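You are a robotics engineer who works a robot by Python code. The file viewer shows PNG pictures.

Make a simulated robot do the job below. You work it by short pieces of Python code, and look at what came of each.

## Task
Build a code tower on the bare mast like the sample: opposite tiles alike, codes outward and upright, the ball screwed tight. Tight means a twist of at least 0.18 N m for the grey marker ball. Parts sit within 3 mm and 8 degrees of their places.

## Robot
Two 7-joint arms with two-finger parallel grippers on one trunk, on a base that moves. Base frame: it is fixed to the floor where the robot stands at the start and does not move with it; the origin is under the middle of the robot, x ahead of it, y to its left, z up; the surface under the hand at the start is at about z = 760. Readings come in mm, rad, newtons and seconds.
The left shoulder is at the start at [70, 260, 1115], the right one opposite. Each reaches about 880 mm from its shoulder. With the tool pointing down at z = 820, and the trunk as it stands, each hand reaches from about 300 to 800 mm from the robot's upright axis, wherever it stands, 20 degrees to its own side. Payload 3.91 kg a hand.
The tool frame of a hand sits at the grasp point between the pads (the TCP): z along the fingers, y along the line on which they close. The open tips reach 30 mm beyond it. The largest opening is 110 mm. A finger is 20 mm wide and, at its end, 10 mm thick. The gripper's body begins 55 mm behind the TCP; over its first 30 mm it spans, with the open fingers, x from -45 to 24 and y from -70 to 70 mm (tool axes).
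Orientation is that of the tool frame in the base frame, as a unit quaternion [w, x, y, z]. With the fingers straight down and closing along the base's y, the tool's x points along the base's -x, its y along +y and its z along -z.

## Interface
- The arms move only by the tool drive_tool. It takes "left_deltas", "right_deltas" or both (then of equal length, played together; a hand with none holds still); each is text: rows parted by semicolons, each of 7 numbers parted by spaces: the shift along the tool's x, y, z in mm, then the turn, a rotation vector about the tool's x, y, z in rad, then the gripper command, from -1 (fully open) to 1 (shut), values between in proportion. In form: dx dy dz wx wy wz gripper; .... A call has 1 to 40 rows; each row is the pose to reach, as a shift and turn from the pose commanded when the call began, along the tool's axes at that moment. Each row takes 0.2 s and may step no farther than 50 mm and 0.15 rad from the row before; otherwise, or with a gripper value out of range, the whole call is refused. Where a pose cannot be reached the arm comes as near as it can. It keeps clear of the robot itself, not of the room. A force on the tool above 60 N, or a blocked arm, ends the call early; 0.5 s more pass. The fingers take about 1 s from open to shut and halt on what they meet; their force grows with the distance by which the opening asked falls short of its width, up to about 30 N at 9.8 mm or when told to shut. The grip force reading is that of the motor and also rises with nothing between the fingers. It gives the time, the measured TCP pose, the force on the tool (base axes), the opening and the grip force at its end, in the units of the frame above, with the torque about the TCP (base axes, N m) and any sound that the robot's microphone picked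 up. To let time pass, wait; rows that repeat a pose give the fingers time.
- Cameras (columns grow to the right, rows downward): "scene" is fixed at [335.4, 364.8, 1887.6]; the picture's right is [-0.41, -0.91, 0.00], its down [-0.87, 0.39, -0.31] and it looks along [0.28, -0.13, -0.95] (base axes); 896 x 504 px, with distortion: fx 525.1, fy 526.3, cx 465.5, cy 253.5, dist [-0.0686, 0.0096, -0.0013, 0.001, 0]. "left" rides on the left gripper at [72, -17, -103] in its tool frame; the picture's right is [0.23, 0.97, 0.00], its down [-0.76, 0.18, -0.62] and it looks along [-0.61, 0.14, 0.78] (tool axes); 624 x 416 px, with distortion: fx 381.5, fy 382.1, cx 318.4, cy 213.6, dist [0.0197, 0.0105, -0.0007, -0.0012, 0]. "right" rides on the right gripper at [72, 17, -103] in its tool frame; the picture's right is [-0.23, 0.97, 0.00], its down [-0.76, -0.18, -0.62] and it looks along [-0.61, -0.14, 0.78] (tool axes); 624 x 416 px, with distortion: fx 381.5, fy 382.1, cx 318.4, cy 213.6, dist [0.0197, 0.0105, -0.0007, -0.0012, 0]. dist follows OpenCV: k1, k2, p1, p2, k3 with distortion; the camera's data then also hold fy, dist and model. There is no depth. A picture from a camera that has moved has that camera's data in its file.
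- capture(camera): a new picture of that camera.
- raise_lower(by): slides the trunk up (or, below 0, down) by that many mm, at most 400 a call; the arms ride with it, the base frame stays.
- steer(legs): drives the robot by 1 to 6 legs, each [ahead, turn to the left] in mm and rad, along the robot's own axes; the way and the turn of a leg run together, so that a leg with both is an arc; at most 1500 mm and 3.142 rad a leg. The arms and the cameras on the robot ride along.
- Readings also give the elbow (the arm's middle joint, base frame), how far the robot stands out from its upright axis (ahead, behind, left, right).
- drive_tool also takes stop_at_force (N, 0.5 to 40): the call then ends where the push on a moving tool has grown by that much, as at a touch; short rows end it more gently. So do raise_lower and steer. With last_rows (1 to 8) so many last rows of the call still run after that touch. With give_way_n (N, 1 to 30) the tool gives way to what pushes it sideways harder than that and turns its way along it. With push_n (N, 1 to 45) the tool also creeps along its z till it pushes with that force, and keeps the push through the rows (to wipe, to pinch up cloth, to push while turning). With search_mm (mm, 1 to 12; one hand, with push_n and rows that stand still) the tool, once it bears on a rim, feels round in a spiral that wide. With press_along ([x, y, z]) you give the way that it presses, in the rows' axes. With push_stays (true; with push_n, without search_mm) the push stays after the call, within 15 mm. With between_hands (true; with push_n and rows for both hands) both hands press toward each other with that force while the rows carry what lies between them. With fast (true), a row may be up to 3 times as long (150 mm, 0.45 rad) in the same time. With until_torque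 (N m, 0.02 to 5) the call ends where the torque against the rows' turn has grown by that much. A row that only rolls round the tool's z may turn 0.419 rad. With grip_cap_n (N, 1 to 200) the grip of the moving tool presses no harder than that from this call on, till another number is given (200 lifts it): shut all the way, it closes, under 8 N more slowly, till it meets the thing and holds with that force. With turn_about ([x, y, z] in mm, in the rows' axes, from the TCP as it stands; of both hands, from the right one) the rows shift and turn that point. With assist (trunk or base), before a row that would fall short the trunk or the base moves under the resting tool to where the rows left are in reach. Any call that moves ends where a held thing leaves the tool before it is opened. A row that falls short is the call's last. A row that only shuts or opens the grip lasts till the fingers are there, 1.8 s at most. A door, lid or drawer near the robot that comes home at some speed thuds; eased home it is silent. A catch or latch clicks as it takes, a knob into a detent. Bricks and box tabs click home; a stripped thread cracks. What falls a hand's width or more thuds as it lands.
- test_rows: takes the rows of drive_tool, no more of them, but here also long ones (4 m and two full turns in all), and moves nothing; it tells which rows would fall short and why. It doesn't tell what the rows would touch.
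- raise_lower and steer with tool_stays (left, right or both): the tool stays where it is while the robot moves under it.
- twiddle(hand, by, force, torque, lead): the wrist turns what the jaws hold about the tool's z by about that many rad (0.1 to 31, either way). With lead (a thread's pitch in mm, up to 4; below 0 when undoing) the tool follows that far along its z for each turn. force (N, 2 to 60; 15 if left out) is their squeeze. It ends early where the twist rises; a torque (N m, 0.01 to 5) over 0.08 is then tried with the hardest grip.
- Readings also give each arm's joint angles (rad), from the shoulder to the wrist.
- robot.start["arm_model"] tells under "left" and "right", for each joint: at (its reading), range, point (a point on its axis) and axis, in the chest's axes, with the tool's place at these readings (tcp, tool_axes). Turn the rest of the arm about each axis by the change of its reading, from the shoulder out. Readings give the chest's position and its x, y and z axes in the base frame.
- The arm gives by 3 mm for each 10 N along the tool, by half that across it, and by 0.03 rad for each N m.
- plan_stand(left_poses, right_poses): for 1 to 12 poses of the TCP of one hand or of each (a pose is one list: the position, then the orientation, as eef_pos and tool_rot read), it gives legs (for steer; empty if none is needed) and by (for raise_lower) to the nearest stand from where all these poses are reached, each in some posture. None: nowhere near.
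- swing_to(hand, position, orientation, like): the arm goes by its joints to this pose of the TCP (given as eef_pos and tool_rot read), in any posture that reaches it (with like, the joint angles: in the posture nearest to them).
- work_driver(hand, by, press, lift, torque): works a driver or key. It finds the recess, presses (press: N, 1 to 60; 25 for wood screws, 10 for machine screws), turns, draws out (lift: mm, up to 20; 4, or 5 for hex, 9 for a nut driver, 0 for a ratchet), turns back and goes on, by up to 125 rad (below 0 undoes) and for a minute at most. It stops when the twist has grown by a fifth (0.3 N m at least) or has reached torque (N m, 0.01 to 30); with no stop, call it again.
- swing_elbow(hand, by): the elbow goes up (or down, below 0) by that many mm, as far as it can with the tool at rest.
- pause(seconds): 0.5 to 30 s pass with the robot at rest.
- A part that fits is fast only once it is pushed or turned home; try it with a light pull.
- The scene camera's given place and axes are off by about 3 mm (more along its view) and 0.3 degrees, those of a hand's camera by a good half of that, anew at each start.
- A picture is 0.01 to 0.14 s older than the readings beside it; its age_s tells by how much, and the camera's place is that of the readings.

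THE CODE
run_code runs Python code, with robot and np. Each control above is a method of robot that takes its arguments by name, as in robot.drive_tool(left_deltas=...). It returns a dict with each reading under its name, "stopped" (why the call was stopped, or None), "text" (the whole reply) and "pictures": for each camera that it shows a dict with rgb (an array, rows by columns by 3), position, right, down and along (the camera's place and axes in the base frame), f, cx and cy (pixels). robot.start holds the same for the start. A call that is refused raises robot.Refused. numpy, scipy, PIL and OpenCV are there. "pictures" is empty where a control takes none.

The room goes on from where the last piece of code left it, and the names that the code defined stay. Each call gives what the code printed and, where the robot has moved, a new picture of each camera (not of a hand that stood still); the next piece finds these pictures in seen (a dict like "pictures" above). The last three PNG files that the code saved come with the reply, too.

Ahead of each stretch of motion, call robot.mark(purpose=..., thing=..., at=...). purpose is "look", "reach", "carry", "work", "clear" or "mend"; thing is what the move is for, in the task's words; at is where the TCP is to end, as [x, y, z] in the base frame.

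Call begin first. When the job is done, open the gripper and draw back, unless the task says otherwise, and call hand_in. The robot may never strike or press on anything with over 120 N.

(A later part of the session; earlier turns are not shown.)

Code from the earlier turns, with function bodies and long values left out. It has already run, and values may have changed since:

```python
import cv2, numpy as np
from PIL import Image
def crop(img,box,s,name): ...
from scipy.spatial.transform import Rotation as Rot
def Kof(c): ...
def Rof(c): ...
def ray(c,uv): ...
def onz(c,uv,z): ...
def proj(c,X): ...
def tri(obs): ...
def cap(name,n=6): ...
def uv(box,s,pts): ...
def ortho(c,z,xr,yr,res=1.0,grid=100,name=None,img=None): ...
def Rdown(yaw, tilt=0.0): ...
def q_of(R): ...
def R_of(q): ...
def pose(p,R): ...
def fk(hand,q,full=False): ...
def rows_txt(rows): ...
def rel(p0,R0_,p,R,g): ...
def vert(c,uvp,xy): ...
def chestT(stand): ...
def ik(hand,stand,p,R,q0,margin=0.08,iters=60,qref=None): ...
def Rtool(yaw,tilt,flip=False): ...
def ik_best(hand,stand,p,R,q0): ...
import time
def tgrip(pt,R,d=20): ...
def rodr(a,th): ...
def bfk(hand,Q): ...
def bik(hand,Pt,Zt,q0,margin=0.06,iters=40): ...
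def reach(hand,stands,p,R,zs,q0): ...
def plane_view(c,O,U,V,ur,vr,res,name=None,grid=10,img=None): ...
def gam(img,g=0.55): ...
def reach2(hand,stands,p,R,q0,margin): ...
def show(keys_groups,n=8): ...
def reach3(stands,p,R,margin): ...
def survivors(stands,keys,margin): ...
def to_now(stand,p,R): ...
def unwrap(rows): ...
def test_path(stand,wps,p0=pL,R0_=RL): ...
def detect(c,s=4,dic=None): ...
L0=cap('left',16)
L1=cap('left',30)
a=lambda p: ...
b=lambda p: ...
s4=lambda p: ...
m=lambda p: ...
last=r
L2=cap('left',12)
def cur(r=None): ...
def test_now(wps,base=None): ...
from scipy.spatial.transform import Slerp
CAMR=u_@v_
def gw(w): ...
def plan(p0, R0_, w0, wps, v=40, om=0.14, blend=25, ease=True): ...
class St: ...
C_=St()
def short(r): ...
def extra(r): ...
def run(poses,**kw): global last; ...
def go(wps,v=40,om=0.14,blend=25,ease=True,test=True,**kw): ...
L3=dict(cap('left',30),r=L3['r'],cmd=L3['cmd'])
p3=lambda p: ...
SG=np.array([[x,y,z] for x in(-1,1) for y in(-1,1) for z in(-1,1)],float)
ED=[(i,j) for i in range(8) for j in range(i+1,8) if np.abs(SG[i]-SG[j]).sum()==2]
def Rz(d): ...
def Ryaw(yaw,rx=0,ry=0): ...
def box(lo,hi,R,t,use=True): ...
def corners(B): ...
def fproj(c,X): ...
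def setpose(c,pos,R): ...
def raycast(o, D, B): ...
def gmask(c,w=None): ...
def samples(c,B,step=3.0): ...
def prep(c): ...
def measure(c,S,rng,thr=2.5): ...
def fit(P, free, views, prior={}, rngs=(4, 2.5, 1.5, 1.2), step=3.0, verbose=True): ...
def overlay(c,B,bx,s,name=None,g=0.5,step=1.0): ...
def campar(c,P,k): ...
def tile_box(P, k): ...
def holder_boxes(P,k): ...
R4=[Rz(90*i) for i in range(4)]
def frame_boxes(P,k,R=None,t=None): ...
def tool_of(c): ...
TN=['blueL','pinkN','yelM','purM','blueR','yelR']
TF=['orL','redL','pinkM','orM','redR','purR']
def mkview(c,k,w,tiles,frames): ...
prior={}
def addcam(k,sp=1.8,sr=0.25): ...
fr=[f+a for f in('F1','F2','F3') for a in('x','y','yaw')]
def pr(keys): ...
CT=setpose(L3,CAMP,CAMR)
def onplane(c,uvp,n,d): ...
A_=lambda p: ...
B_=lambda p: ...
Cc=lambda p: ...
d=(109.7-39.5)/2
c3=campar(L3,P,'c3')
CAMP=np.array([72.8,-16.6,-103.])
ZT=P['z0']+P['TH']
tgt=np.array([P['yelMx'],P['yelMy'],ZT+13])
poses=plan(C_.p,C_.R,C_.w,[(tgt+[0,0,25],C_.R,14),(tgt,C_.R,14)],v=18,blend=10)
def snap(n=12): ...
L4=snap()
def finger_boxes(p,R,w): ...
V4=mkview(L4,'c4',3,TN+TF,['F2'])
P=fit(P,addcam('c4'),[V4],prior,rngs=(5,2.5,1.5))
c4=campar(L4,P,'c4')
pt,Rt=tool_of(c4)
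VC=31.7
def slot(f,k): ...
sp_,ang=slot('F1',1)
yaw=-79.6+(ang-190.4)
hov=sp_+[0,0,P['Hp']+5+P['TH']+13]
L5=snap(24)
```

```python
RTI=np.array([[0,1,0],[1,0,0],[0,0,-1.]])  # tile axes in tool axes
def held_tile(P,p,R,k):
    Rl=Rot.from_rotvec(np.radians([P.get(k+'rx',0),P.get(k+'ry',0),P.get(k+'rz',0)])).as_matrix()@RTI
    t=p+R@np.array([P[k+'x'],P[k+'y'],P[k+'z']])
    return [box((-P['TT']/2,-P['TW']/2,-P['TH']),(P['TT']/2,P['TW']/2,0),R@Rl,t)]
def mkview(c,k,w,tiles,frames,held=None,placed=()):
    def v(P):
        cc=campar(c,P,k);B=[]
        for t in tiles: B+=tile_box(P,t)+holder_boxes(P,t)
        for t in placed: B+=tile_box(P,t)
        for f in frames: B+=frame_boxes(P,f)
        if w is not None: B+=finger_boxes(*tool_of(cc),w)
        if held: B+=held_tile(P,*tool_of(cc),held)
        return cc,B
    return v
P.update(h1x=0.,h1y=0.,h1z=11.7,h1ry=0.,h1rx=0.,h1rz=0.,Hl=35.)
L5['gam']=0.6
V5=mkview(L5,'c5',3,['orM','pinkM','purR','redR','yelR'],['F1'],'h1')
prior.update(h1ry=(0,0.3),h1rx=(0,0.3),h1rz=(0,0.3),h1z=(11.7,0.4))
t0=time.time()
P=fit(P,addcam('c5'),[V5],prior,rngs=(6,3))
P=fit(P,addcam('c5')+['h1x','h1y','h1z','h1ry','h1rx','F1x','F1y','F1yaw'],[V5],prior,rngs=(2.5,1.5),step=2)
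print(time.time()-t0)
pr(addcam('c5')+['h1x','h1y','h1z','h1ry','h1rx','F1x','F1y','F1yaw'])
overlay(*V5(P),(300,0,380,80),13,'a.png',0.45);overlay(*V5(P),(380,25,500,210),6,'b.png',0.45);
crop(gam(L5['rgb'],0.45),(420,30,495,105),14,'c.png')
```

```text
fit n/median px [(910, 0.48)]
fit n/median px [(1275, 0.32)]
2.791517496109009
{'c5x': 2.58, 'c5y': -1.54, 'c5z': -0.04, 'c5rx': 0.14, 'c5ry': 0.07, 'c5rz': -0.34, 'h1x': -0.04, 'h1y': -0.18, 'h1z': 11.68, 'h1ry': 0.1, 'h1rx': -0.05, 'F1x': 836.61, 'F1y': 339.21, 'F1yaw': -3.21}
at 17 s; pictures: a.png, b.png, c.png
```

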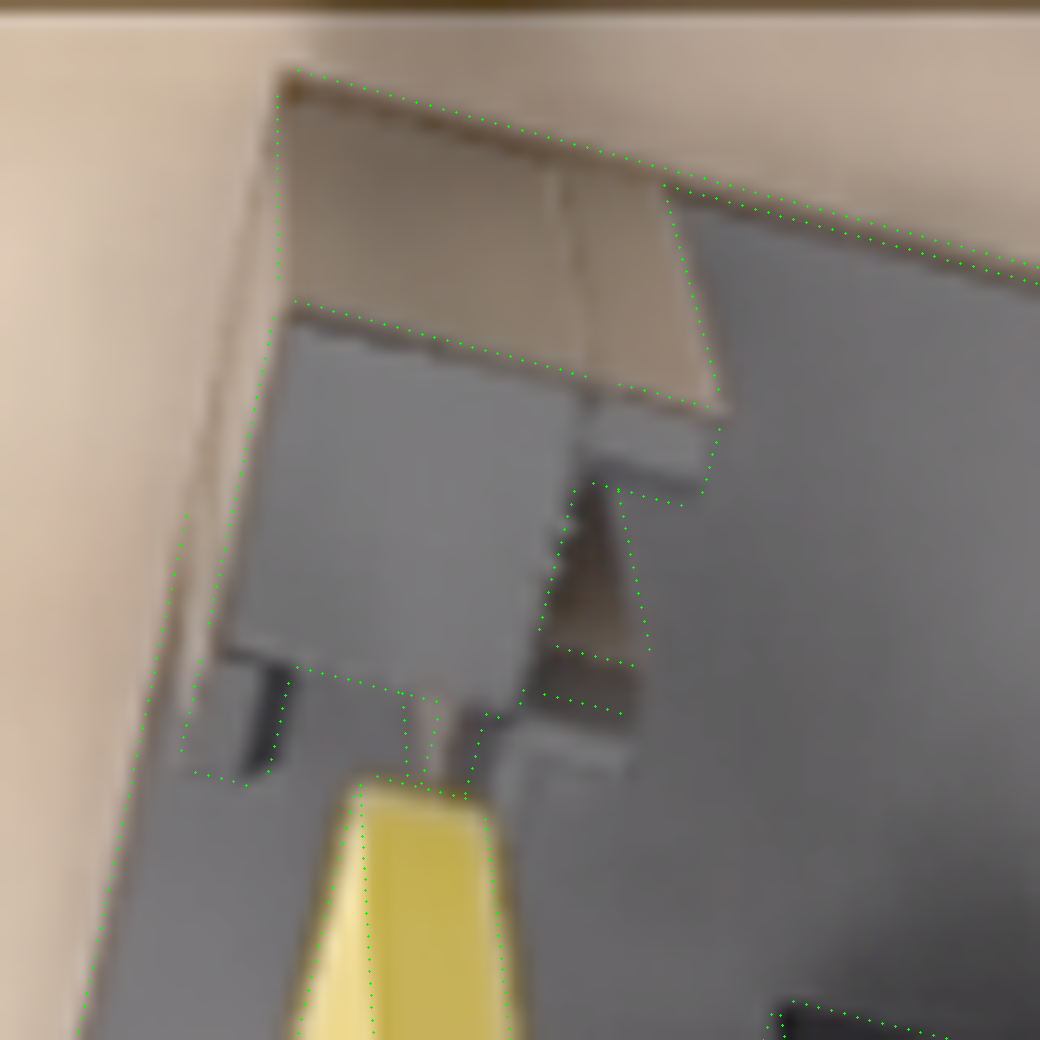

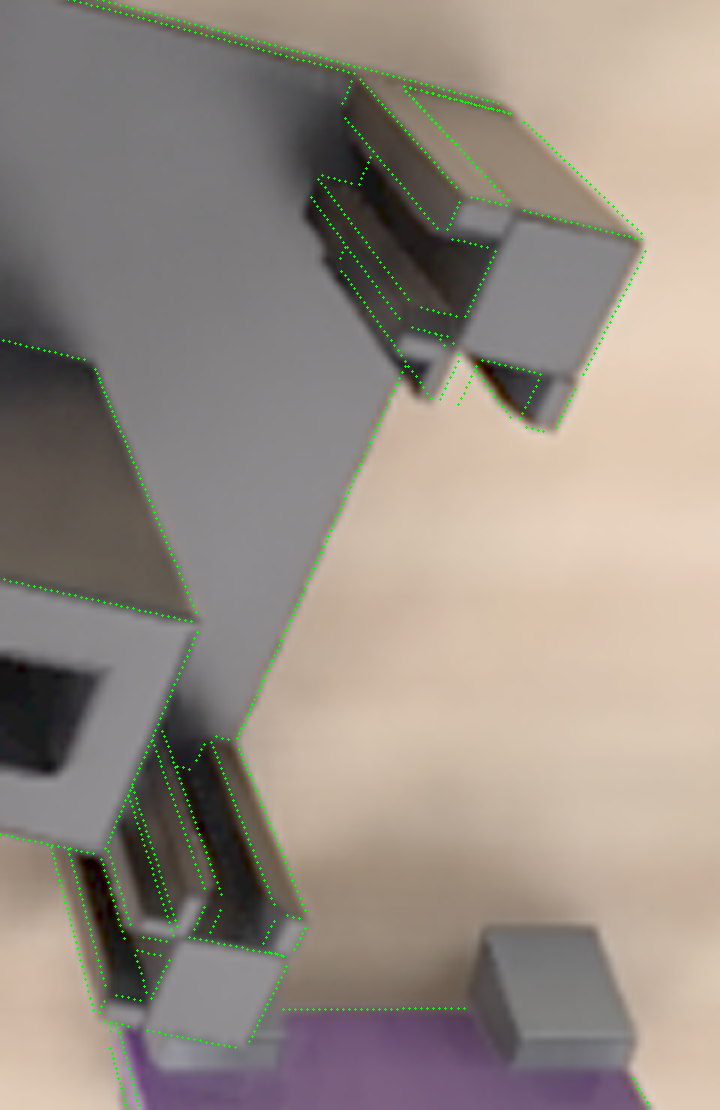

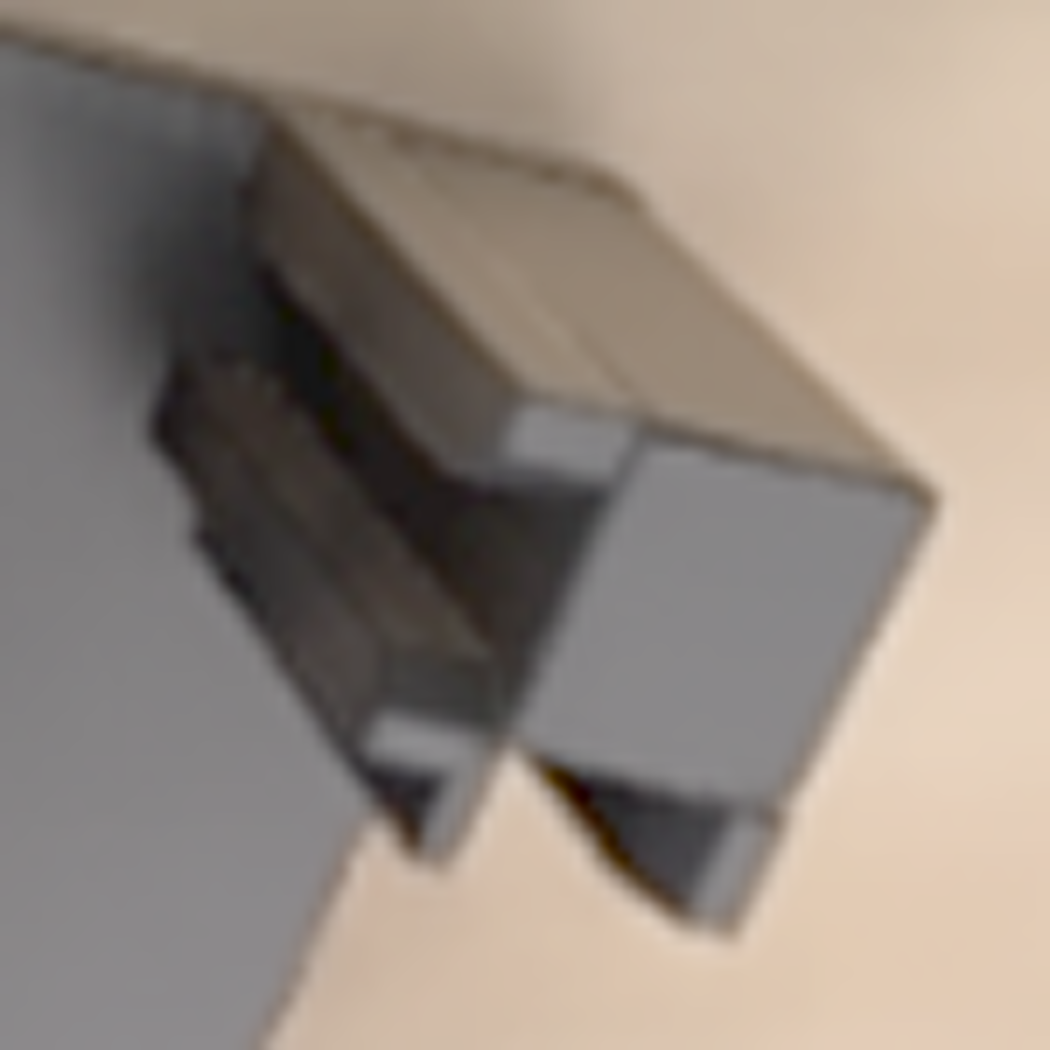

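```python
c5=campar(L5,P,'c5');Rf=Rz(P['F1yaw']);O=np.array([P['F1x'],P['F1y'],P['z0']+P['Hp']])
g5=gam(L5['rgb'],0.45)
ims=[plane_view(c5,O,sx*Rf[:,0],sy*Rf[:,1],(19,41),(19,41),0.045,None,2,g5) for sx,sy in((1,1),(1,-1),(-1,-1))]
Image.fromarray(np.hstack(ims)).save('a.png')
O[2]=P['z0']+3
ims=[plane_view(c5,O,sx*Rf[:,0],sy*Rf[:,1],(19,41),(19,41),0.045,None,2,g5) for sx,sy in((1,1),(1,-1),(-1,-1))]
Image.fromarray(np.hstack(ims)).save('b.png')
```

```text
at 17 s; pictures: a.png, b.png
```

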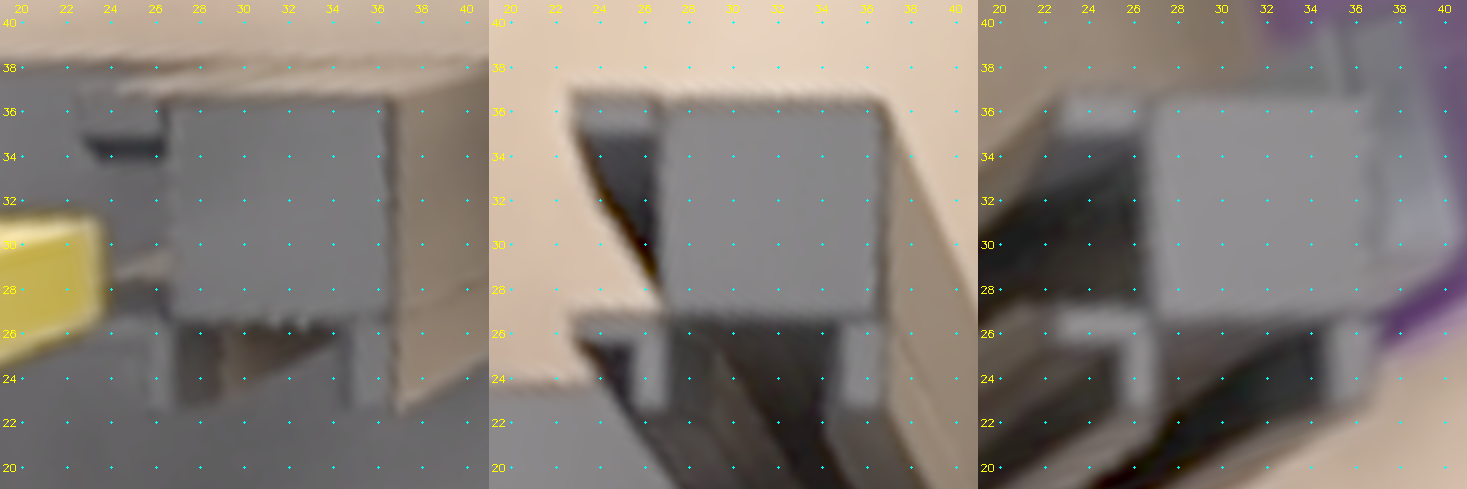

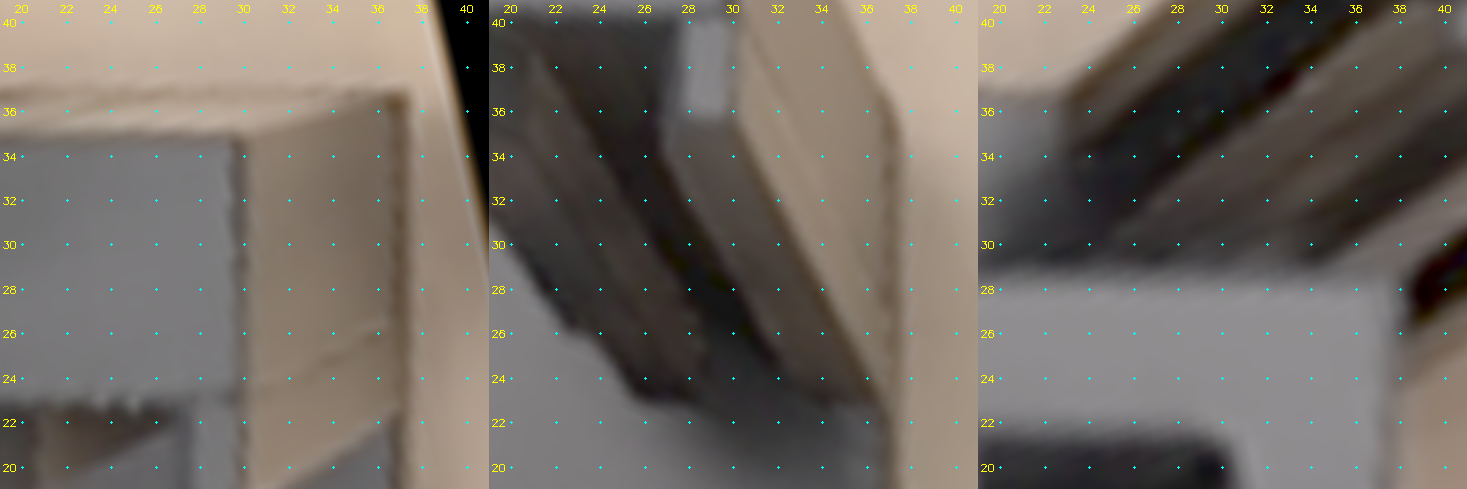

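```python
P.update(A=36.75,B=26.7,vo=34.9,vi=26.9,vi2=25.5,Lo=22.7,Li=22.7,hh=4.35)
VC=30.9
def frame_boxes(P,k,R=None,t=None):
    if R is None: R=Ryaw(P[k+'yaw'],P.get(k+'rx',0),P.get(k+'ry',0));t=np.array([P[k+'x'],P[k+'y'],P.get(k+'z',P['z0'])])
    A,Bq,tb,Hp,S,hh=P['A'],P['B'],P['tb'],P['Hp'],P['S'],P['hh']
    o=[box((-A,-A,0),(A,A,tb),R,t)]
    for Q in R4:
        RQ=R@Q;o.append(box((Bq,Bq,tb),(A,A,Hp),RQ,t));o.append(box((hh,-hh,tb),(S,S,P['Hs']),RQ,t))
        for s in(-1,1):
            o.append(box((P['vo'],s*P['Lo'],tb),(A,s*Bq,Hp),RQ,t,'top'));o.append(box((P['vi2'],s*P['Li'],tb),(P['vi'],s*Bq,Hp),RQ,t,'top'))
            o.append(box((33.3,s*P['Lo'],tb),(P['vo'],s*Bq,Hp-3),RQ,t,False));o.append(box((P['vi'],s*P['Li'],tb),(28.5,s*Bq,Hp-3),RQ,t,False))
    return o
_samples=samples
def samples(c,B,step=3.0):
    S=_samples(c,B,step)
    if S is None: return S
    top=np.array([b[3]=='top' for b in B])[S['b']]
    ok=~top|((SG[S['i'],2]>0)&(SG[S['j'],2]>0))
    return {k:v[ok] for k,v in S.items()}
def corners(B):
    c=np.array([b[0] for b in B]);R=np.array([b[1] for b in B]);h=np.array([b[2] for b in B])
    return c[:,None]+np.einsum('nij,nkj->nki',R,SG[None]*h[:,None])
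V3=mkview(L3,'c3',40,['yelM','purM','pinkM','redL'],['F2']);V4=mkview(L4,'c4',3,['yelM','pinkM','redL','orM','pinkN'],[])
dims=['A','B','Hp','Hs','S','hh','tb','TH','TW','TT','z0']
prior.update(tb=(3,0.3),z0=(772.3,1))
t0=time.time()
P=fit(P,addcam('c3')+addcam('c4')+addcam('c5')+['h1x','h1y','h1z','h1ry','F1x','F1y','F1yaw','F2x','F2y','F2yaw']+dims+[t+a for t in('yelM','pinkM','orM','purR') for a in('x','y','ry')],[V3,V4,V5],prior,rngs=(1.5,1.2),step=2)
print(time.time()-t0)
pr(addcam('c3')+addcam('c4')+addcam('c5'));pr(['h1x','h1y','h1z','h1ry','F1x','F1y','F1yaw']+dims)
def tile_err(P,c,ck,hk,f,k):
    p,R=tool_of(campar(c,P,ck));b=held_tile(P,p,R,hk)[0]
    bot=b[0]-b[1][:,2]*b[2][2];sp_,ang=slot(f,k);Rs=Rz(ang)
    e=Rs.T@(bot-sp_);Rl=Rs.T@b[1]
    if Rl[0,0]<0: Rl=Rl@Rz(180)
    return p,R,bot,e,np.degrees(Rot.from_matrix(Rl).as_rotvec())
p,R,bot,e,w=tile_err(P,L5,'c5','h1','F1',1);print(p,np.degrees(Rot.from_matrix(R@C_.R.T).as_rotvec()),'err(out,along,up)',e,'rot',w)
p4,R4_=tool_of(campar(L4,P,'c4'));print('in hand from pick',R4_.T@(np.array([P['yelMx'],P['yelMy'],P['z0']+P['TH']])-p4))
overlay(*V5(P),(300,0,380,130),8,'a.png',0.45);
```

```text
fit n/median px [(702, 0.14), (564, 0.12), (1118, 0.18)]
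15.094166040420532
{'c3x': 0.05, 'c3y': -0.6, 'c3z': -0.34, 'c3rx': 0.01, 'c3ry': -0.02, 'c3rz': 0.12, 'c4x': 1.12, 'c4y': 1.25, 'c4z': -0.02, 'c4rx': -0.06, 'c4ry': 0.12, 'c4rz': 0.04, 'c5x': 2.68, 'c5y': -0.37, 'c5z': -0.38, 'c5rx': 0.06, 'c5ry': 0.07, 'c5rz': -0.11}
{'h1x': 0.39, 'h1y': -0.21, 'h1z': 11.69, 'h1ry': 0.06, 'F1x': 837.0, 'F1y': 339.91, 'F1yaw': -3.02, 'A': 36.86, 'B': 26.63, 'Hp': 35.25, 'Hs': 54.13, 'S': 9.8, 'hh': 4.41, 'tb': 3.46, 'TH': 48.49, 'TW': 51.88, 'TT': 4.1, 'z0': 772.53}
[837.97  369.138 873.966] [0.087 0.207 0.167] err(out,along,up) [-1.412  0.349 41.26 ] rot [ 0.155 -0.027  0.155]
in hand from pick [ 0.104 -0.252 12.124]
at 17 s; pictures: a.png
```

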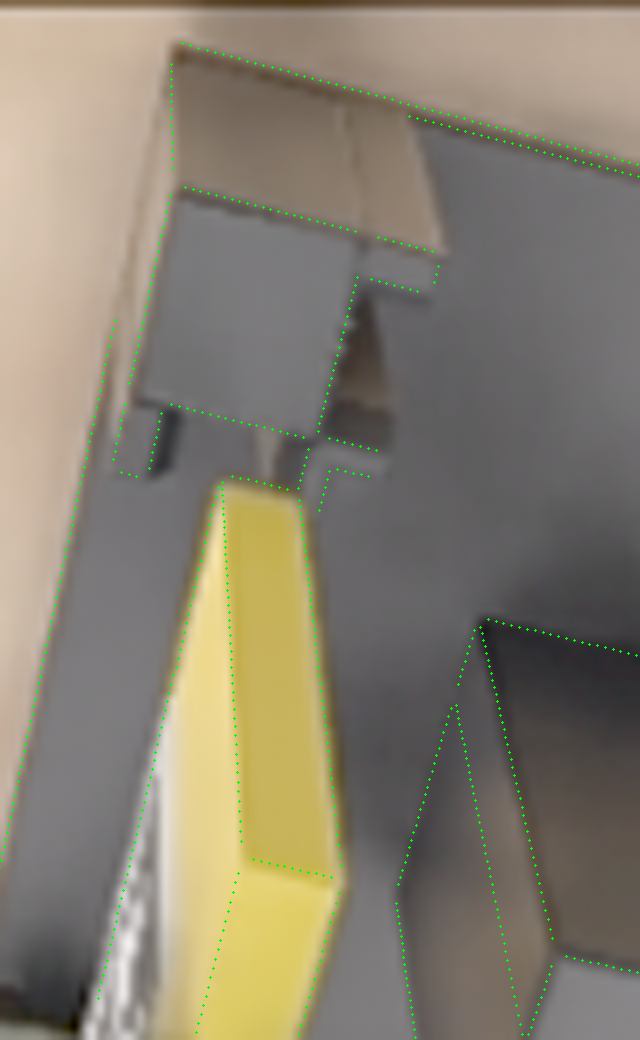

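```python
def insert(p,R,e,w,ang,zb=3.7,release=14,tilt=False):
    Rs=Rz(ang)
    C_.p,C_.R=np.array(p),R.copy()
    dR=Rs@Rot.from_rotvec(np.radians([-w[0]*tilt,-w[1]*tilt,-w[2]])).as_matrix()@Rs.T
    Rn=dR@R
    bot_off=np.array([0,0,-(P['TH']+12)])
    p1=p-Rs@np.array([e[0],e[1],0])-(dR@bot_off-bot_off)
    top=e[2]-P['Hp']
    zs=[-max(top-3.5,0)*0.6,-max(top-2,0)]+list(np.linspace(-max(top-2,0),-(e[2]-zb),9)[1:])
    poses=[(p1+[0,0,z],Rn,0) for z in zs]
    return run(poses,stop_at_force=6)
robot.mark(purpose='carry',thing='yellow tile',at=(p+[0,1.4,-37.6]).tolist())
r=insert(p,R,e,w,slot('F1',1)[1])
L6=snap(8)
crop(gam(L6['rgb'],0.5),(200,0,560,300),3,'a.png')
```

```text
t 19.3 p [838.  371.2 837.6] dR [ 0.03 -0.1   0.27] F [0.3, 0.3, 0.2] T [0.0, -0.02, 0.01] w 2.9 gf 30.0 q [0.154, 1.824, -0.59, 1.677, -1.119, 0.204, -0.92] stop None | cmd [838.4 370.5 836.4] ["left joints allow a turn about the tool's z of: [2.269, -4.014]"]
at 19 s; pictures: scene, left, a.png
```

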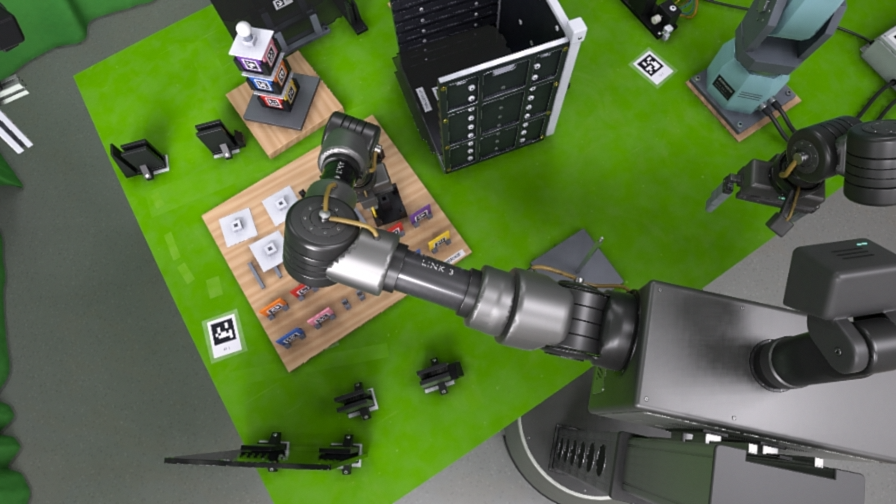

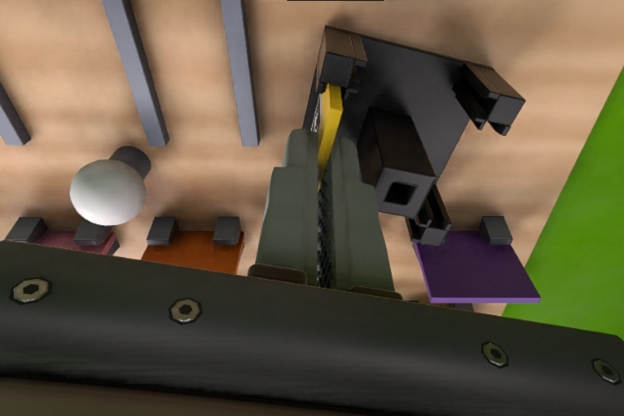

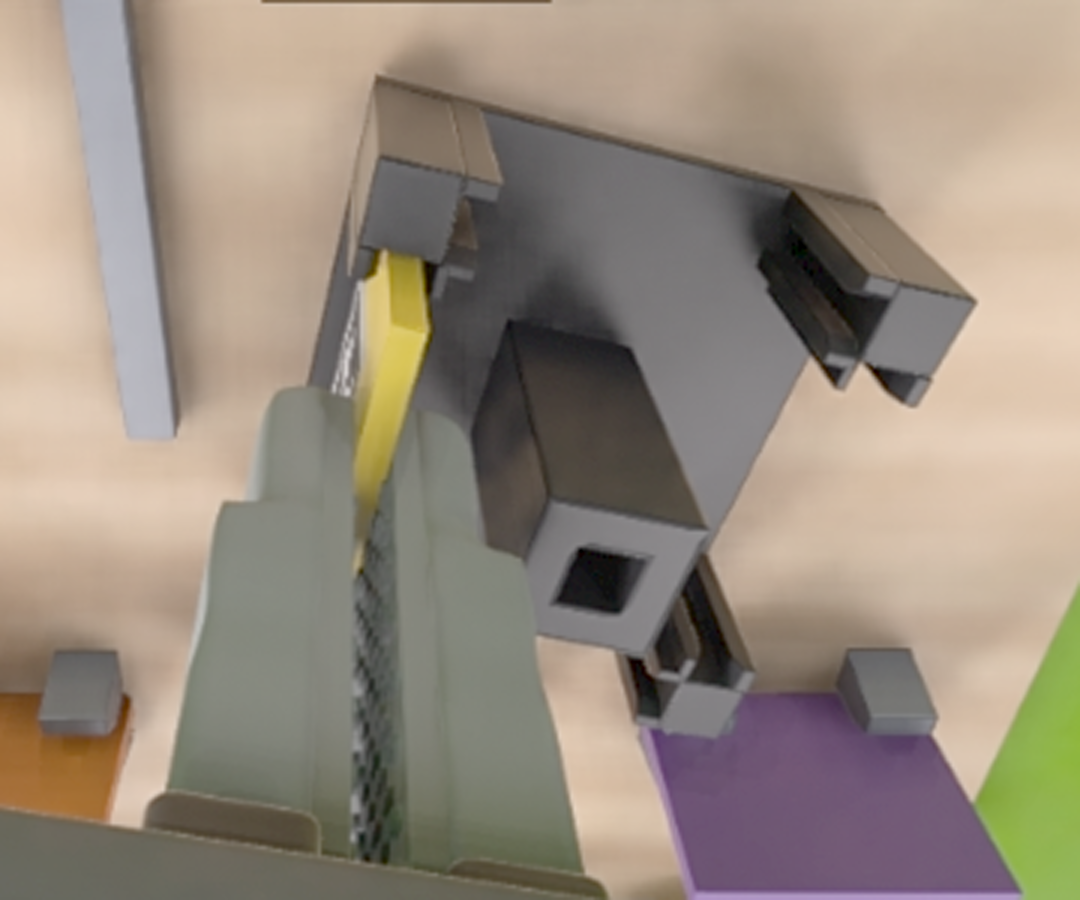

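```python
RACK=[t for t in TN+TF if t!='yelM']
def near_tiles(c,rad=230):
    return [t for t in RACK if np.hypot(P[t+'x']-c['position'][0],P[t+'y']-c['position'][1])<rad]
L6['gam']=0.6
V6=mkview(L6,'c6',3,near_tiles(L6),['F1'],'h1')
P=fit(P,addcam('c6'),[V6],prior,rngs=(6,3))
P=fit(P,addcam('c6')+['F1x','F1y','F1yaw'],[V6],prior,rngs=(2,1.2),step=2)
p,R,bot,e,w=tile_err(P,L6,'c6','h1','F1',1);print(p,e,w);pr(['F1x','F1y','F1yaw'])
assert e[2]<4.8
C_.p=p
PLACED={}
def note_placed(t,f,k):
    sp_,ang=slot(f,k);P[t+'x'],P[t+'y'],P[t+'z'],P[t+'yaw'],P[t+'ry']=sp_[0],sp_[1],P['z0']+P['tb']+P['TH'],ang,0.;PLACED[t]=(f,k)
note_placed('yelM','F1',1)
def release_and_reach(t,yaw,thing):
    ZT=P['z0']+P['TH']
    robot.mark(purpose='clear',thing='tile',at=(C_.p+[0,0,35]).tolist())
    run([(C_.p,C_.R,14)])
    robot.mark(purpose='reach',thing=thing,at=[P[t+'x'],P[t+'y'],ZT+12])
    return go([(np.r_[C_.p[:2],878],C_.R,14),((P[t+'x'],P[t+'y'],878),Rdown(yaw),14),((P[t+'x'],P[t+'y'],ZT+12+26),Rdown(yaw),14)],v=[22,40,20],blend=[12,12])
r=release_and_reach('redR',-259.6,'red tile')
L7=snap(12)
```

```text
fit n/median px [(652, 0.28)]
fit n/median px [(957, 0.22)]
[838.136 371.418 837.152] [-0.131  0.382  4.445] [ 0.231 -0.022  0.24 ]
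{'F1x': 837.07, 'F1y': 340.91, 'F1yaw': -2.97}
t 19.8 p [838.3 371.4 837.1] dR [ 0.03 -0.21 -0.19] F [-0.1, 0.5, 0.4] T [-0.02, 0.0, 0.0] w 13.9 gf 0.0 q [0.154, 1.824, -0.59, 1.677, -1.117, 0.204, -0.925] stop None | cmd [838.1 371.4 837.2] ["left joints allow a turn about the tool's z of: [2.269, -4.014]"]
t 23.0 p [766.1 352.3 858.2] dR [-0.06 -0.25 -0.17] F [0.0, -0.5, -0.3] T [0.02, -0.02, 0.01] w 13.9 gf 0.0 q [0.236, 2.03, -0.82, 2.033, -0.885, 0.168, -2.04] stop None | cmd [766.6 351.6 859. ] ["left joints allow a turn about the tool's z of: [1.047, -5.061]"]
at 23 s; pictures: scene, left
```

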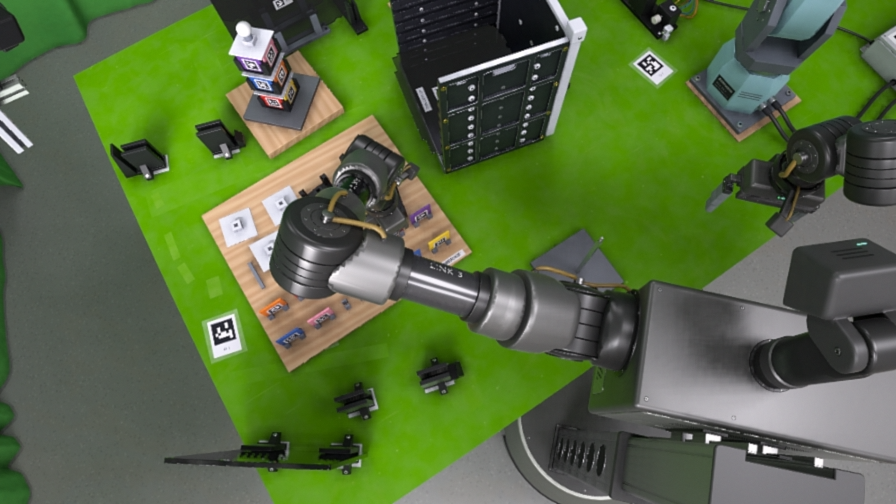

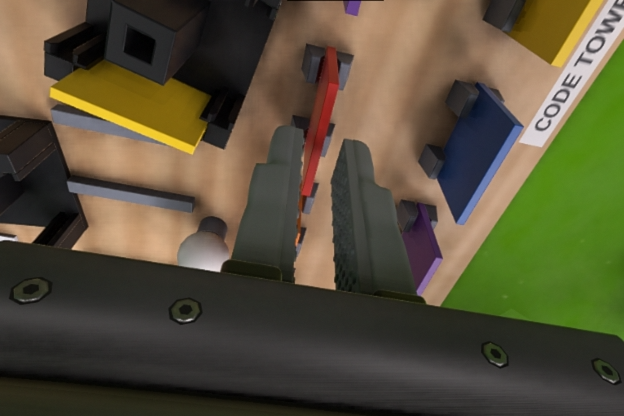

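```python
NV=[7];VIEWS={}
def near_frames(c,rad=220): return [f for f in FRAMES if np.hypot(P[f+'x']-c['position'][0],P[f+'y']-c['position'][1])<rad]
FRAMES=['F1','F2','F3']
def locate(c,w,held=None,free2=(),extra_prior={},rngs=(6,3)):
    global P
    NV[0]+=1;k='c%d'%NV[0];c['gam']=0.6;c.pop('g',None)
    fr=near_frames(c)
    V=mkview(c,k,w,near_tiles(c),fr,held,[t for t,(f,_) in PLACED.items() if f in fr])
    cam=addcam(k);P=fit(P,cam,[V],prior,rngs=rngs,verbose=False)
    pr_=dict(prior);pr_.update({a:(P[a],1.5) for a in free2 if a not in prior});pr_.update(extra_prior)
    P=fit(P,cam+list(free2),[V],pr_,rngs=(2.5,1.5,1.2),step=2)
    VIEWS[k]=(c,V)
    p,R=tool_of(campar(c,P,k))
    print(' ',k,'tool',p.round(2),'vs cmd',(p-C_.p).round(2),np.degrees(Rot.from_matrix(R@C_.R.T).as_rotvec()).round(2))
    return k,V,p,R
def grip_tile(t,yaw,thing,c=None):
    global P
    c=c or snap()
    k,V,p,R=locate(c,14,None,[t+'x',t+'y',t+'ry'])
    assert np.linalg.norm(p-C_.p)<6
    C_.p=p;C_.R=Slerp([0,1],Rot.from_matrix([C_.R,R]))(0.6).as_matrix()
    tgt=np.array([P[t+'x'],P[t+'y'],P['z0']+P['TH']+12.3]);Rn=Rdown(yaw)
    robot.mark(purpose='reach',thing=thing,at=tgt.tolist())
    run(plan(C_.p,C_.R,14,[(tgt+[0,0,17],Rn,14),(tgt,Rn,14)],v=14,blend=5)+[(tgt,Rn,0)])
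    assert 2<last['left_grip_width']<4.5
    c=snap(8);k,V,p,R=locate(c,3,None,[t+'x',t+'y',t+'ry'])
    h=R.T@(np.array([P[t+'x'],P[t+'y'],P['z0']+P['TH']])-p);print('  in hand',h)
    P.update(hx=h[0],hy=-0.22,hz=h[2],hry=0.);prior.update(hx=(h[0],0.5),hy=(-0.22,0.2),hz=(h[2],0.4),hry=(0,0.3))
    C_.p=p;RACK.remove(t)
def carry_tile(f,k,yaw0,thing):
    sp_,ang=slot(f,k);yaw=yaw0+(ang-190.4)
    hov=sp_+[0,0,P['Hp']+4.5+P['TH']+P['hz']]
    robot.mark(purpose='carry',thing=thing,at=(sp_+[0,0,P['tb']+P['TH']+12]).tolist())
    go([(np.r_[C_.p[:2],902],C_.R,0),((hov[0],hov[1],902),Rdown(yaw),0),(hov,Rdown(yaw),0)],v=[25,40,20],blend=[16,16])
    return aim_tile(f,k)
def aim_tile(f,k):
    c=snap(20)
    ck,V,p,R=locate(c,3,'h',['hx','hy','hz','hry',f+'x',f+'y',f+'yaw'])
    p,R,bot,e,w=tile_err(P,c,ck,'h',f,k);print('  err out/along/up',e.round(2),'rot',w.round(2));pr(['hx','hy','hz','hry',f+'x',f+'y',f+'yaw'])
    overlay(*V(P),(200,0,470,200),3.5,'a.png',0.45)
    return p,R,e,w,slot(f,k)[1]
grip_tile('redR',-259.6,'red tile',L7)
AIM=carry_tile('F1',2,-259.6,'red tile')
```

```text
fit n/median px [(1001, 0.23)]
  c8 tool [766.62 351.55 858.23] vs cmd [-0.03 -0.06 -0.79] [-0.32 -0.53  0.09]
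t 24.6 p [765.2 351.2 833.7] dR [ 0.15  0.18 -0.1 ] F [-0.5, 0.1, 0.7] T [0.0, 0.0, 0.0] w 2.8 gf 29.9 q [0.209, 1.977, -0.833, 2.011, -0.874, 0.126, -2.047] stop None | cmd [766.8 352.2 833.3] ["left joints allow a turn about the tool's z of: [1.047, -5.061]"]
fit n/median px [(1216, 0.27)]
  c9 tool [766.25 350.99 834.03] vs cmd [-0.54 -1.2   0.72] [ 0.22 -0.18  0.03]
  in hand [-1.235 -0.194 13.024]
t 26.6 p [805.7 344.1 873.3] dR [ 0.24 -0.09  0.06] F [-0.6, -0.4, 0.1] T [0.02, 0.03, -0.02] w 2.8 gf 29.7 q [0.072, 2.014, -0.609, 1.902, -0.941, 0.257, -2.29] stop None | cmd [806.2 342.5 873.8] ["left joints allow a turn about the tool's z of: [0.698, -5.411]"]
fit n/median px [(1192, 0.27)]
  c10 tool [806.61 342.92 873.22] vs cmd [ 0.39  0.42 -0.57] [ 0.25 -0.23  0.25]
  err out/along/up [-0.85 -3.   39.19] rot [-0.16  0.22  0.03]
{'hx': -1.14, 'hy': -0.11, 'hz': 13.02, 'hry': 0.11, 'F1x': 836.89, 'F1y': 339.8, 'F1yaw': -2.76}
at 27 s; pictures: scene, left, a.png
```

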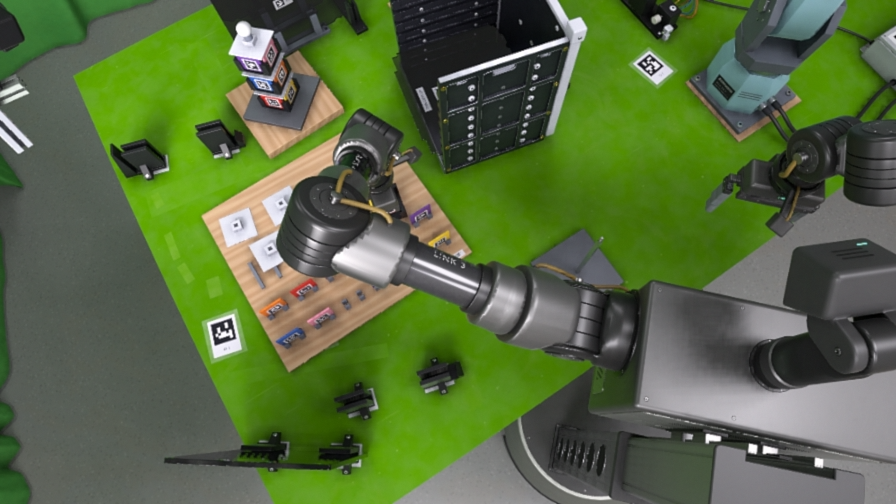

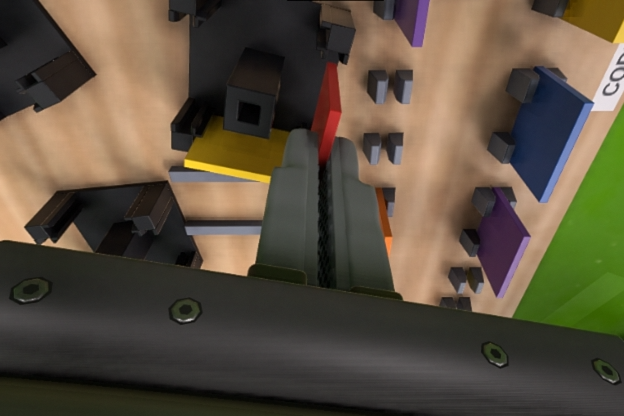

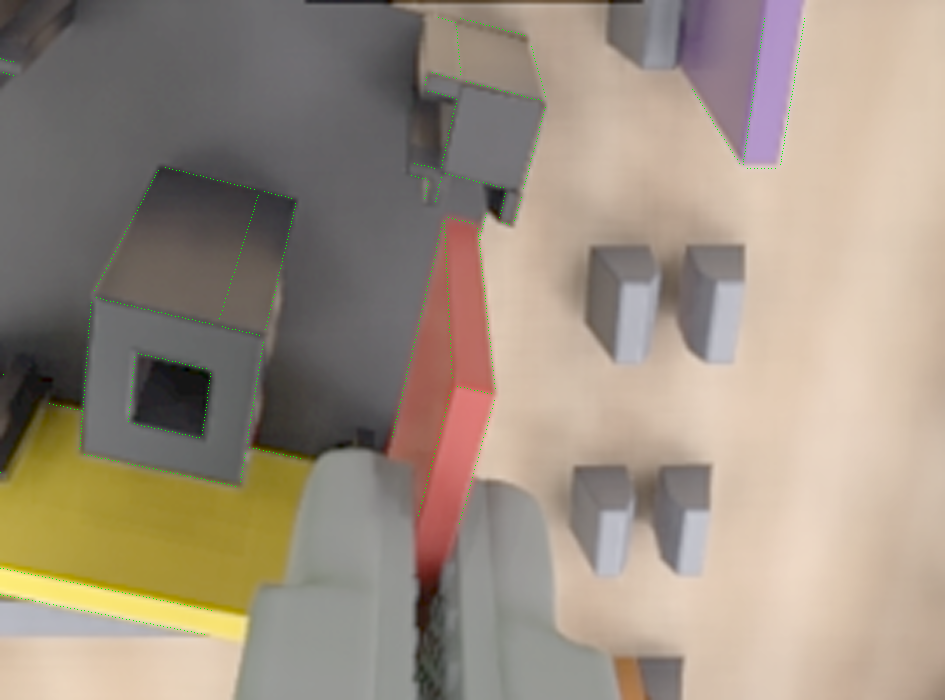

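```python
def raycast(o,D,B):
    tb=np.full(len(D),np.inf);nn=np.zeros((len(D),3))
    for i,(c,R,h,_) in enumerate(B):
        ol=(o-c)@R;dl=D@R;dl=np.where(np.abs(dl)<1e-12,1e-12,dl)
        t1=(-h-ol)/dl;t2=(h-ol)/dl;tn=np.minimum(t1,t2);tf=np.maximum(t1,t2).min(1);ax=tn.argmax(1);t=tn.max(1)
        m=(t<tf)&(t>0)&(t<tb);tb[m]=t[m];nn[m]=R.T[ax[m]]
    return tb,nn
def samples(c,B,step=3.0):
    Cn=corners(B);idx=[];m=gmask(c)
    pc,zc=fproj(c,Cn.reshape(-1,3));pc=pc.reshape(-1,8,2);zc=zc.reshape(-1,8)
    for b in range(len(B)):
        if not B[b][3] or zc[b].min()<20 or np.abs(pc[b]-300).max()>1500: continue
        for i,j in ED:
            if B[b][3]=='top' and (SG[i,2]<0 or SG[j,2]<0): continue
            L=np.linalg.norm(pc[b,i]-pc[b,j]);n=int((L-2.5)/step)+1
            if L<4: continue
            for t in 0.5+(np.arange(n)-(n-1)/2)*step/L: idx.append((b,i,j,t))
    if not idx: return None
    a=np.array(idx);bi,ii,jj,t=a[:,0].astype(int),a[:,1].astype(int),a[:,2].astype(int),a[:,3:]
    X=Cn[bi,ii]*(1-t)+Cn[bi,jj]*t;p,z=fproj(c,X);E_=Cn[bi,jj]-Cn[bi,ii];E_/=np.linalg.norm(E_,axis=1)[:,None]
    tg=fproj(c,X+0.1*E_)[0]-p;tg/=np.linalg.norm(tg,axis=1)[:,None];nr=np.c_[-tg[:,1],tg[:,0]]
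    H,W=m.shape;ok=(p[:,0]>0)&(p[:,0]<W-1)&(p[:,1]>0)&(p[:,1]<H-1)
    ok[ok]=m[p[ok,1].round().astype(int),p[ok,0].round().astype(int)]>0
    o=c['position'];D=X-o;dist=np.linalg.norm(D,axis=1);D/=dist[:,None]
    sd=np.cross(D,E_);sd/=np.linalg.norm(sd,axis=1)[:,None]+1e-9
    k=np.where(ok)[0];res=[]
    for s in (-1,1):
        d=X[k]+s*0.04*sd[k]-o;d/=np.linalg.norm(d,axis=1)[:,None];res.append(raycast(o,d,B))
    (t1,f1),(t2,f2)=res
    vis=(np.minimum(t1,t2)>dist[k]-0.7)&((np.abs(t1-dist[k])<0.7)|(np.abs(t2-dist[k])<0.7))
    same=(np.abs((f1*f2).sum(1))>0.99)&(np.abs(np.where(np.isfinite(t1),t1,1e5)-np.where(np.isfinite(t2),t2,2e5))<0.9)
    k=k[vis&~same]
    return dict(b=bi[k],i=ii[k],j=jj[k],t=t[k],p=p[k],n=nr[k],tg=tg[k])
class Track(dict):
    def __init__(s,d): super().__init__(d);s.used=set()
    def __getitem__(s,k): s.used.add(k);return super().__getitem__(k)
    def get(s,k,d=None): s.used.add(k);return super().get(k,d)
def fit(P,free,views,prior={},rngs=(4,2.5,1.5,1.2),step=3.0,verbose=True,its=3):
    P=dict(P);free=list(dict.fromkeys(free));n=len(free)
    for k in free: P.setdefault(k,0.)
    def res(v,M,Q):
        c,B=v(Q);Cn=corners(B);X=Cn[M['b'],M['i']]*(1-M['t'])+Cn[M['b'],M['j']]*M['t']
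        return ((fproj(c,X)[0]-M['m'])*M['n']).sum(1)
    for rng in rngs:
        data=[]
        for v in views:
            Tq=Track(P);c,B=v(Tq);S=samples(c,B,step)
            if S is None or not len(S['p']): continue
            M=measure(c,S,rng);r0=res(v,M,P);ix=[i for i,k in enumerate(free) if k in Tq.used];J=np.zeros((len(r0),len(ix)))
            for a,i in enumerate(ix):
                Q=dict(P);Q[free[i]]+=0.01;J[:,a]=(res(v,M,Q)-r0)/0.01
            data.append((r0,J,np.array(ix,int),M['w']))
        dx=np.zeros(n);s=max(0.3,rng/4)
        for it in range(12):
            H=np.eye(n)*1e-3;g=np.zeros(n)
            for r0,J,ix,w in data:
                r=r0+J@dx[ix];W=(w/0.8)**2/(1+(r/s)**2);H[np.ix_(ix,ix)]+=J.T@(J*W[:,None]);g[ix]+=J.T@(W*r0)
            for i,k in enumerate(free):
                if k in prior: a,sg=prior[k];H[i,i]+=1/sg**2;g[i]+=(P[k]-a)/sg**2
            dx=-np.linalg.solve(H,g)
        for k,d in zip(free,dx): P[k]+=d
    P['_sd']=dict(zip(free,np.sqrt(np.diag(np.linalg.inv(H)))))
    if verbose: print('  fit n/px',[(len(r0),round(float(np.median(np.abs(r0+J@dx[ix]))),2)) for r0,J,ix,w in data])
    return P
def placed_box(P,t,f,k,R=None,tt=None):
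    if R is None: R=Ryaw(P[f+'yaw'],P.get(f+'rx',0),P.get(f+'ry',0));tt=np.array([P[f+'x'],P[f+'y'],P.get(f+'z',P['z0'])])
    Rs=R@R4[k%4];o=tt+Rs@np.array([VC+P.get(t+'_o',0),P.get(t+'_a',0),P['tb']])
    return [box((-P['TT']/2,-P['TW']/2,0),(P['TT']/2,P['TW']/2,P['TH']),Rs@Ryaw(0,0,P.get(t+'_l',0)),o)]
def campar(c,P,k):
    R=Rof(c)
    if c['rgb'].shape[1]==624 and c.get('hand','left')=='left': R=Rot.from_rotvec(np.radians([P.get('he'+a,0) for a in 'xyz'])).as_matrix()@R
    R=R@Rot.from_rotvec(np.radians([P.get(k+a,0) for a in('rx','ry','rz')])).as_matrix().T
    prep(c)
    return setpose(c,np.array(c['position'])+[P.get(k+a,0) for a in 'xyz'],R)
def mkview(c,k,w,tiles,frames,held=None,placed={},fpre=''):
    placed=dict(placed)
    def v(P):
        cc=campar(c,P,k);B=[]
        for t in tiles: B+=tile_box(P,t)+holder_boxes(P,t)
        for t,(f,kk) in placed.items(): B+=placed_box(P,t,f,kk)
        for f in frames: B+=frame_boxes(P,f)
        if w is not None: B+=finger_boxes(*tool_of(cc),w)
        if held: B+=held_tile(P,*tool_of(cc),held)
        return cc,B
    return v
def addcam(k,sp=1.5,sr=0.15):
    for a in 'xyz': P.setdefault(k+a,0.);prior[k+a]=(0,sp)
    for a in('rx','ry','rz'): P.setdefault(k+a,0.);prior[k+a]=(0,sr)
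    return [k+a for a in('x','y','z','rx','ry','rz')]
P.update(yelMx=665.5,yelMy=485.9,yelMyaw=10.4,yelMry=0.);P.pop('yelMz')
ALL=TN+TF;noY=[t for t in ALL if t!='yelM'];PY={'yelM':('F1',1)}
c8,c9,c10=VIEWS['c8'][0],VIEWS['c9'][0],VIEWS['c10'][0]
GV=[mkview(L0,'c0',110,ALL,[]),mkview(L1,'c1',110,ALL,FRAMES),mkview(L2,'c2',110,ALL,FRAMES),mkview(L3,'c3',40,ALL,FRAMES),mkview(L4,'c4',3,ALL,['F2']),
    mkview(L5,'c5',3,noY,['F1'],'h1'),mkview(L6,'c6',3,noY,['F1'],'h1'),mkview(c8,'c8',14,noY,FRAMES,None,PY),mkview(c9,'c9',3,noY,FRAMES,None,PY),mkview(c10,'c10',3,[t for t in noY if t!='redR'],FRAMES,'h',PY)]
for t in ALL: prior[t+'ry']=(0,0.4);prior[t+'yaw']=(10.4,0.2)
def pl_keys(t):
    prior.update({t+'_o':(0,0.4),t+'_a':(0,0.5),t+'_l':(0,1.)});return [t+'_o',t+'_a',t+'_l']
for a in 'xyz': prior['he'+a]=(0,0.2)
cams=sum([addcam('c%d'%i) for i in(0,1,2,3,4,5,6,8,9,10)],[])
t0=time.time()
P=fit(P,cams+['hex','hey','hez']+[t+a for t in ALL for a in('x','y','ry','yaw')]+fr+dims+['h1x','h1y','h1z','hx','hy','hz','hry']+pl_keys('yelM'),GV,prior,rngs=(2.5,1.5,1.2),step=2.5)
print(time.time()-t0)
for i in(0,1,2,3,4,5,6,8,9,10): print(i,np.round([P[k] for k in addcam('c%d'%i)],2))
pr(['hex','hey','hez']+fr+dims+['h1x','h1y','h1z','hx','hy','hz','hry']+pl_keys('yelM'))
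for t in ALL: print(t,(Rz(-10.4)@[P[t+'x'],P[t+'y'],0])[:2].round(2),round(P[t+'ry'],2),round(P[t+'yaw'],2))
for c_,k_,h_,s_ in((L5,'c5','h1',1),(L6,'c6','h1',1),(c10,'c10','h',2)): print(tile_err(P,c_,k_,h_,'F1',s_)[::3][0].round(2),tile_err(P,c_,k_,h_,'F1',s_)[3:])
for c_,k_ in((L3,'c3'),(L4,'c4'),(c8,'c8'),(c9,'c9')): print(k_,tool_of(campar(c_,P,k_))[0].round(2),c_['cmd'][0].round(2))
```

```text
fit n/px [(416, 0.23), (1194, 0.2), (1210, 0.19), (580, 0.16), (484, 0.18), (873, 0.23), (797, 0.25), (1133, 0.19), (1194, 0.2), (1325, 0.18)]
23.242220878601074
0 [ 0.37  0.73 -3.76  0.02  0.06  0.09]
1 [-1.02  0.42  0.39 -0.07  0.03  0.01]
2 [-0.47  0.61  0.61  0.04  0.09  0.02]
3 [-0.14 -0.27 -0.16  0.02 -0.01  0.03]
4 [ 0.45  1.38  0.46 -0.05 -0.06 -0.03]
5 [ 1.79 -0.3   0.32  0.03 -0.02 -0.02]
6 [ 0.11 -0.09 -1.5   0.04  0.02 -0.08]
8 [-0.37 -1.02  0.73  0.11 -0.02 -0.04]
9 [-0.3  -1.47  1.29  0.07  0.02 -0.04]
10 [-0.41  0.02 -0.17  0.07  0.03  0.02]
{'hex': 0.21, 'hey': 0.09, 'hez': 0.02, 'F1x': 835.71, 'F1y': 340.01, 'F1yaw': -3.12, 'F2x': 914.33, 'F2y': 466.63, 'F2yaw': 16.62, 'F3x': 972.12, 'F3y': 347.5, 'F3yaw': 32.32, 'A': 36.78, 'B': 26.65, 'Hp': 35.36, 'Hs': 54.22, 'S': 9.83, 'hh': 4.32, 'tb': 3.74, 'TH': 49.48, 'TW': 51.84, 'TT': 4.0, 'z0': 773.09, 'h1x': 0.17, 'h1y': -0.2, 'h1z': 11.6, 'hx': -1.12, 'hy': -0.06, 'hz': 12.99, 'hry': 0.06, 'yelM_o': 1.23, 'yelM_a': -0.04, 'yelM_l': -1.07}
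blueL [741.54 508.1 ] -0.32 10.34
pinkN [741.61 432.96] -0.34 10.51
yelM [741.62 357.95] -0.35 10.53
purM [741.69 283.24] 0.04 10.47
blueR [741.81 208.18] 0.06 10.55
yelR [741.98 133.25] -0.26 10.32
orL [816.34 507.91] -0.19 10.41
redL [816.49 432.63] 0.01 10.44
pinkM [816.35 358.05] 0.08 10.53
orM [816.52 283.23] 0.23 10.39
redR [816.78 208.39] 0.36 10.3
purR [816.75 133.55] 0.51 10.32
[836.86 369.17 874.84] (array([-1.476,  0.594, 40.665]), array([ 0.286, -0.033,  0.304]))
[836.88 370.51 837.8 ] (array([-0.173,  0.621,  3.627]), array([ 0.268, -0.008,  0.173]))
[805.76 343.04 873.95] (array([-0.881, -2.992, 38.397]), array([-0.423, -0.009,  0.189]))
c3 [668.76 487.58 885.51] [668.  487.5 885. ]
c4 [665.13 485.61 833.96] [665.46 485.87 834.41]
c8 [765.68 351.51 859.04] [766.65 351.61 859.02]
c9 [765.41 351.53 834.92] [766.79 352.18 833.32]
at 27 s; pictures: none, as the robot has not moved
```

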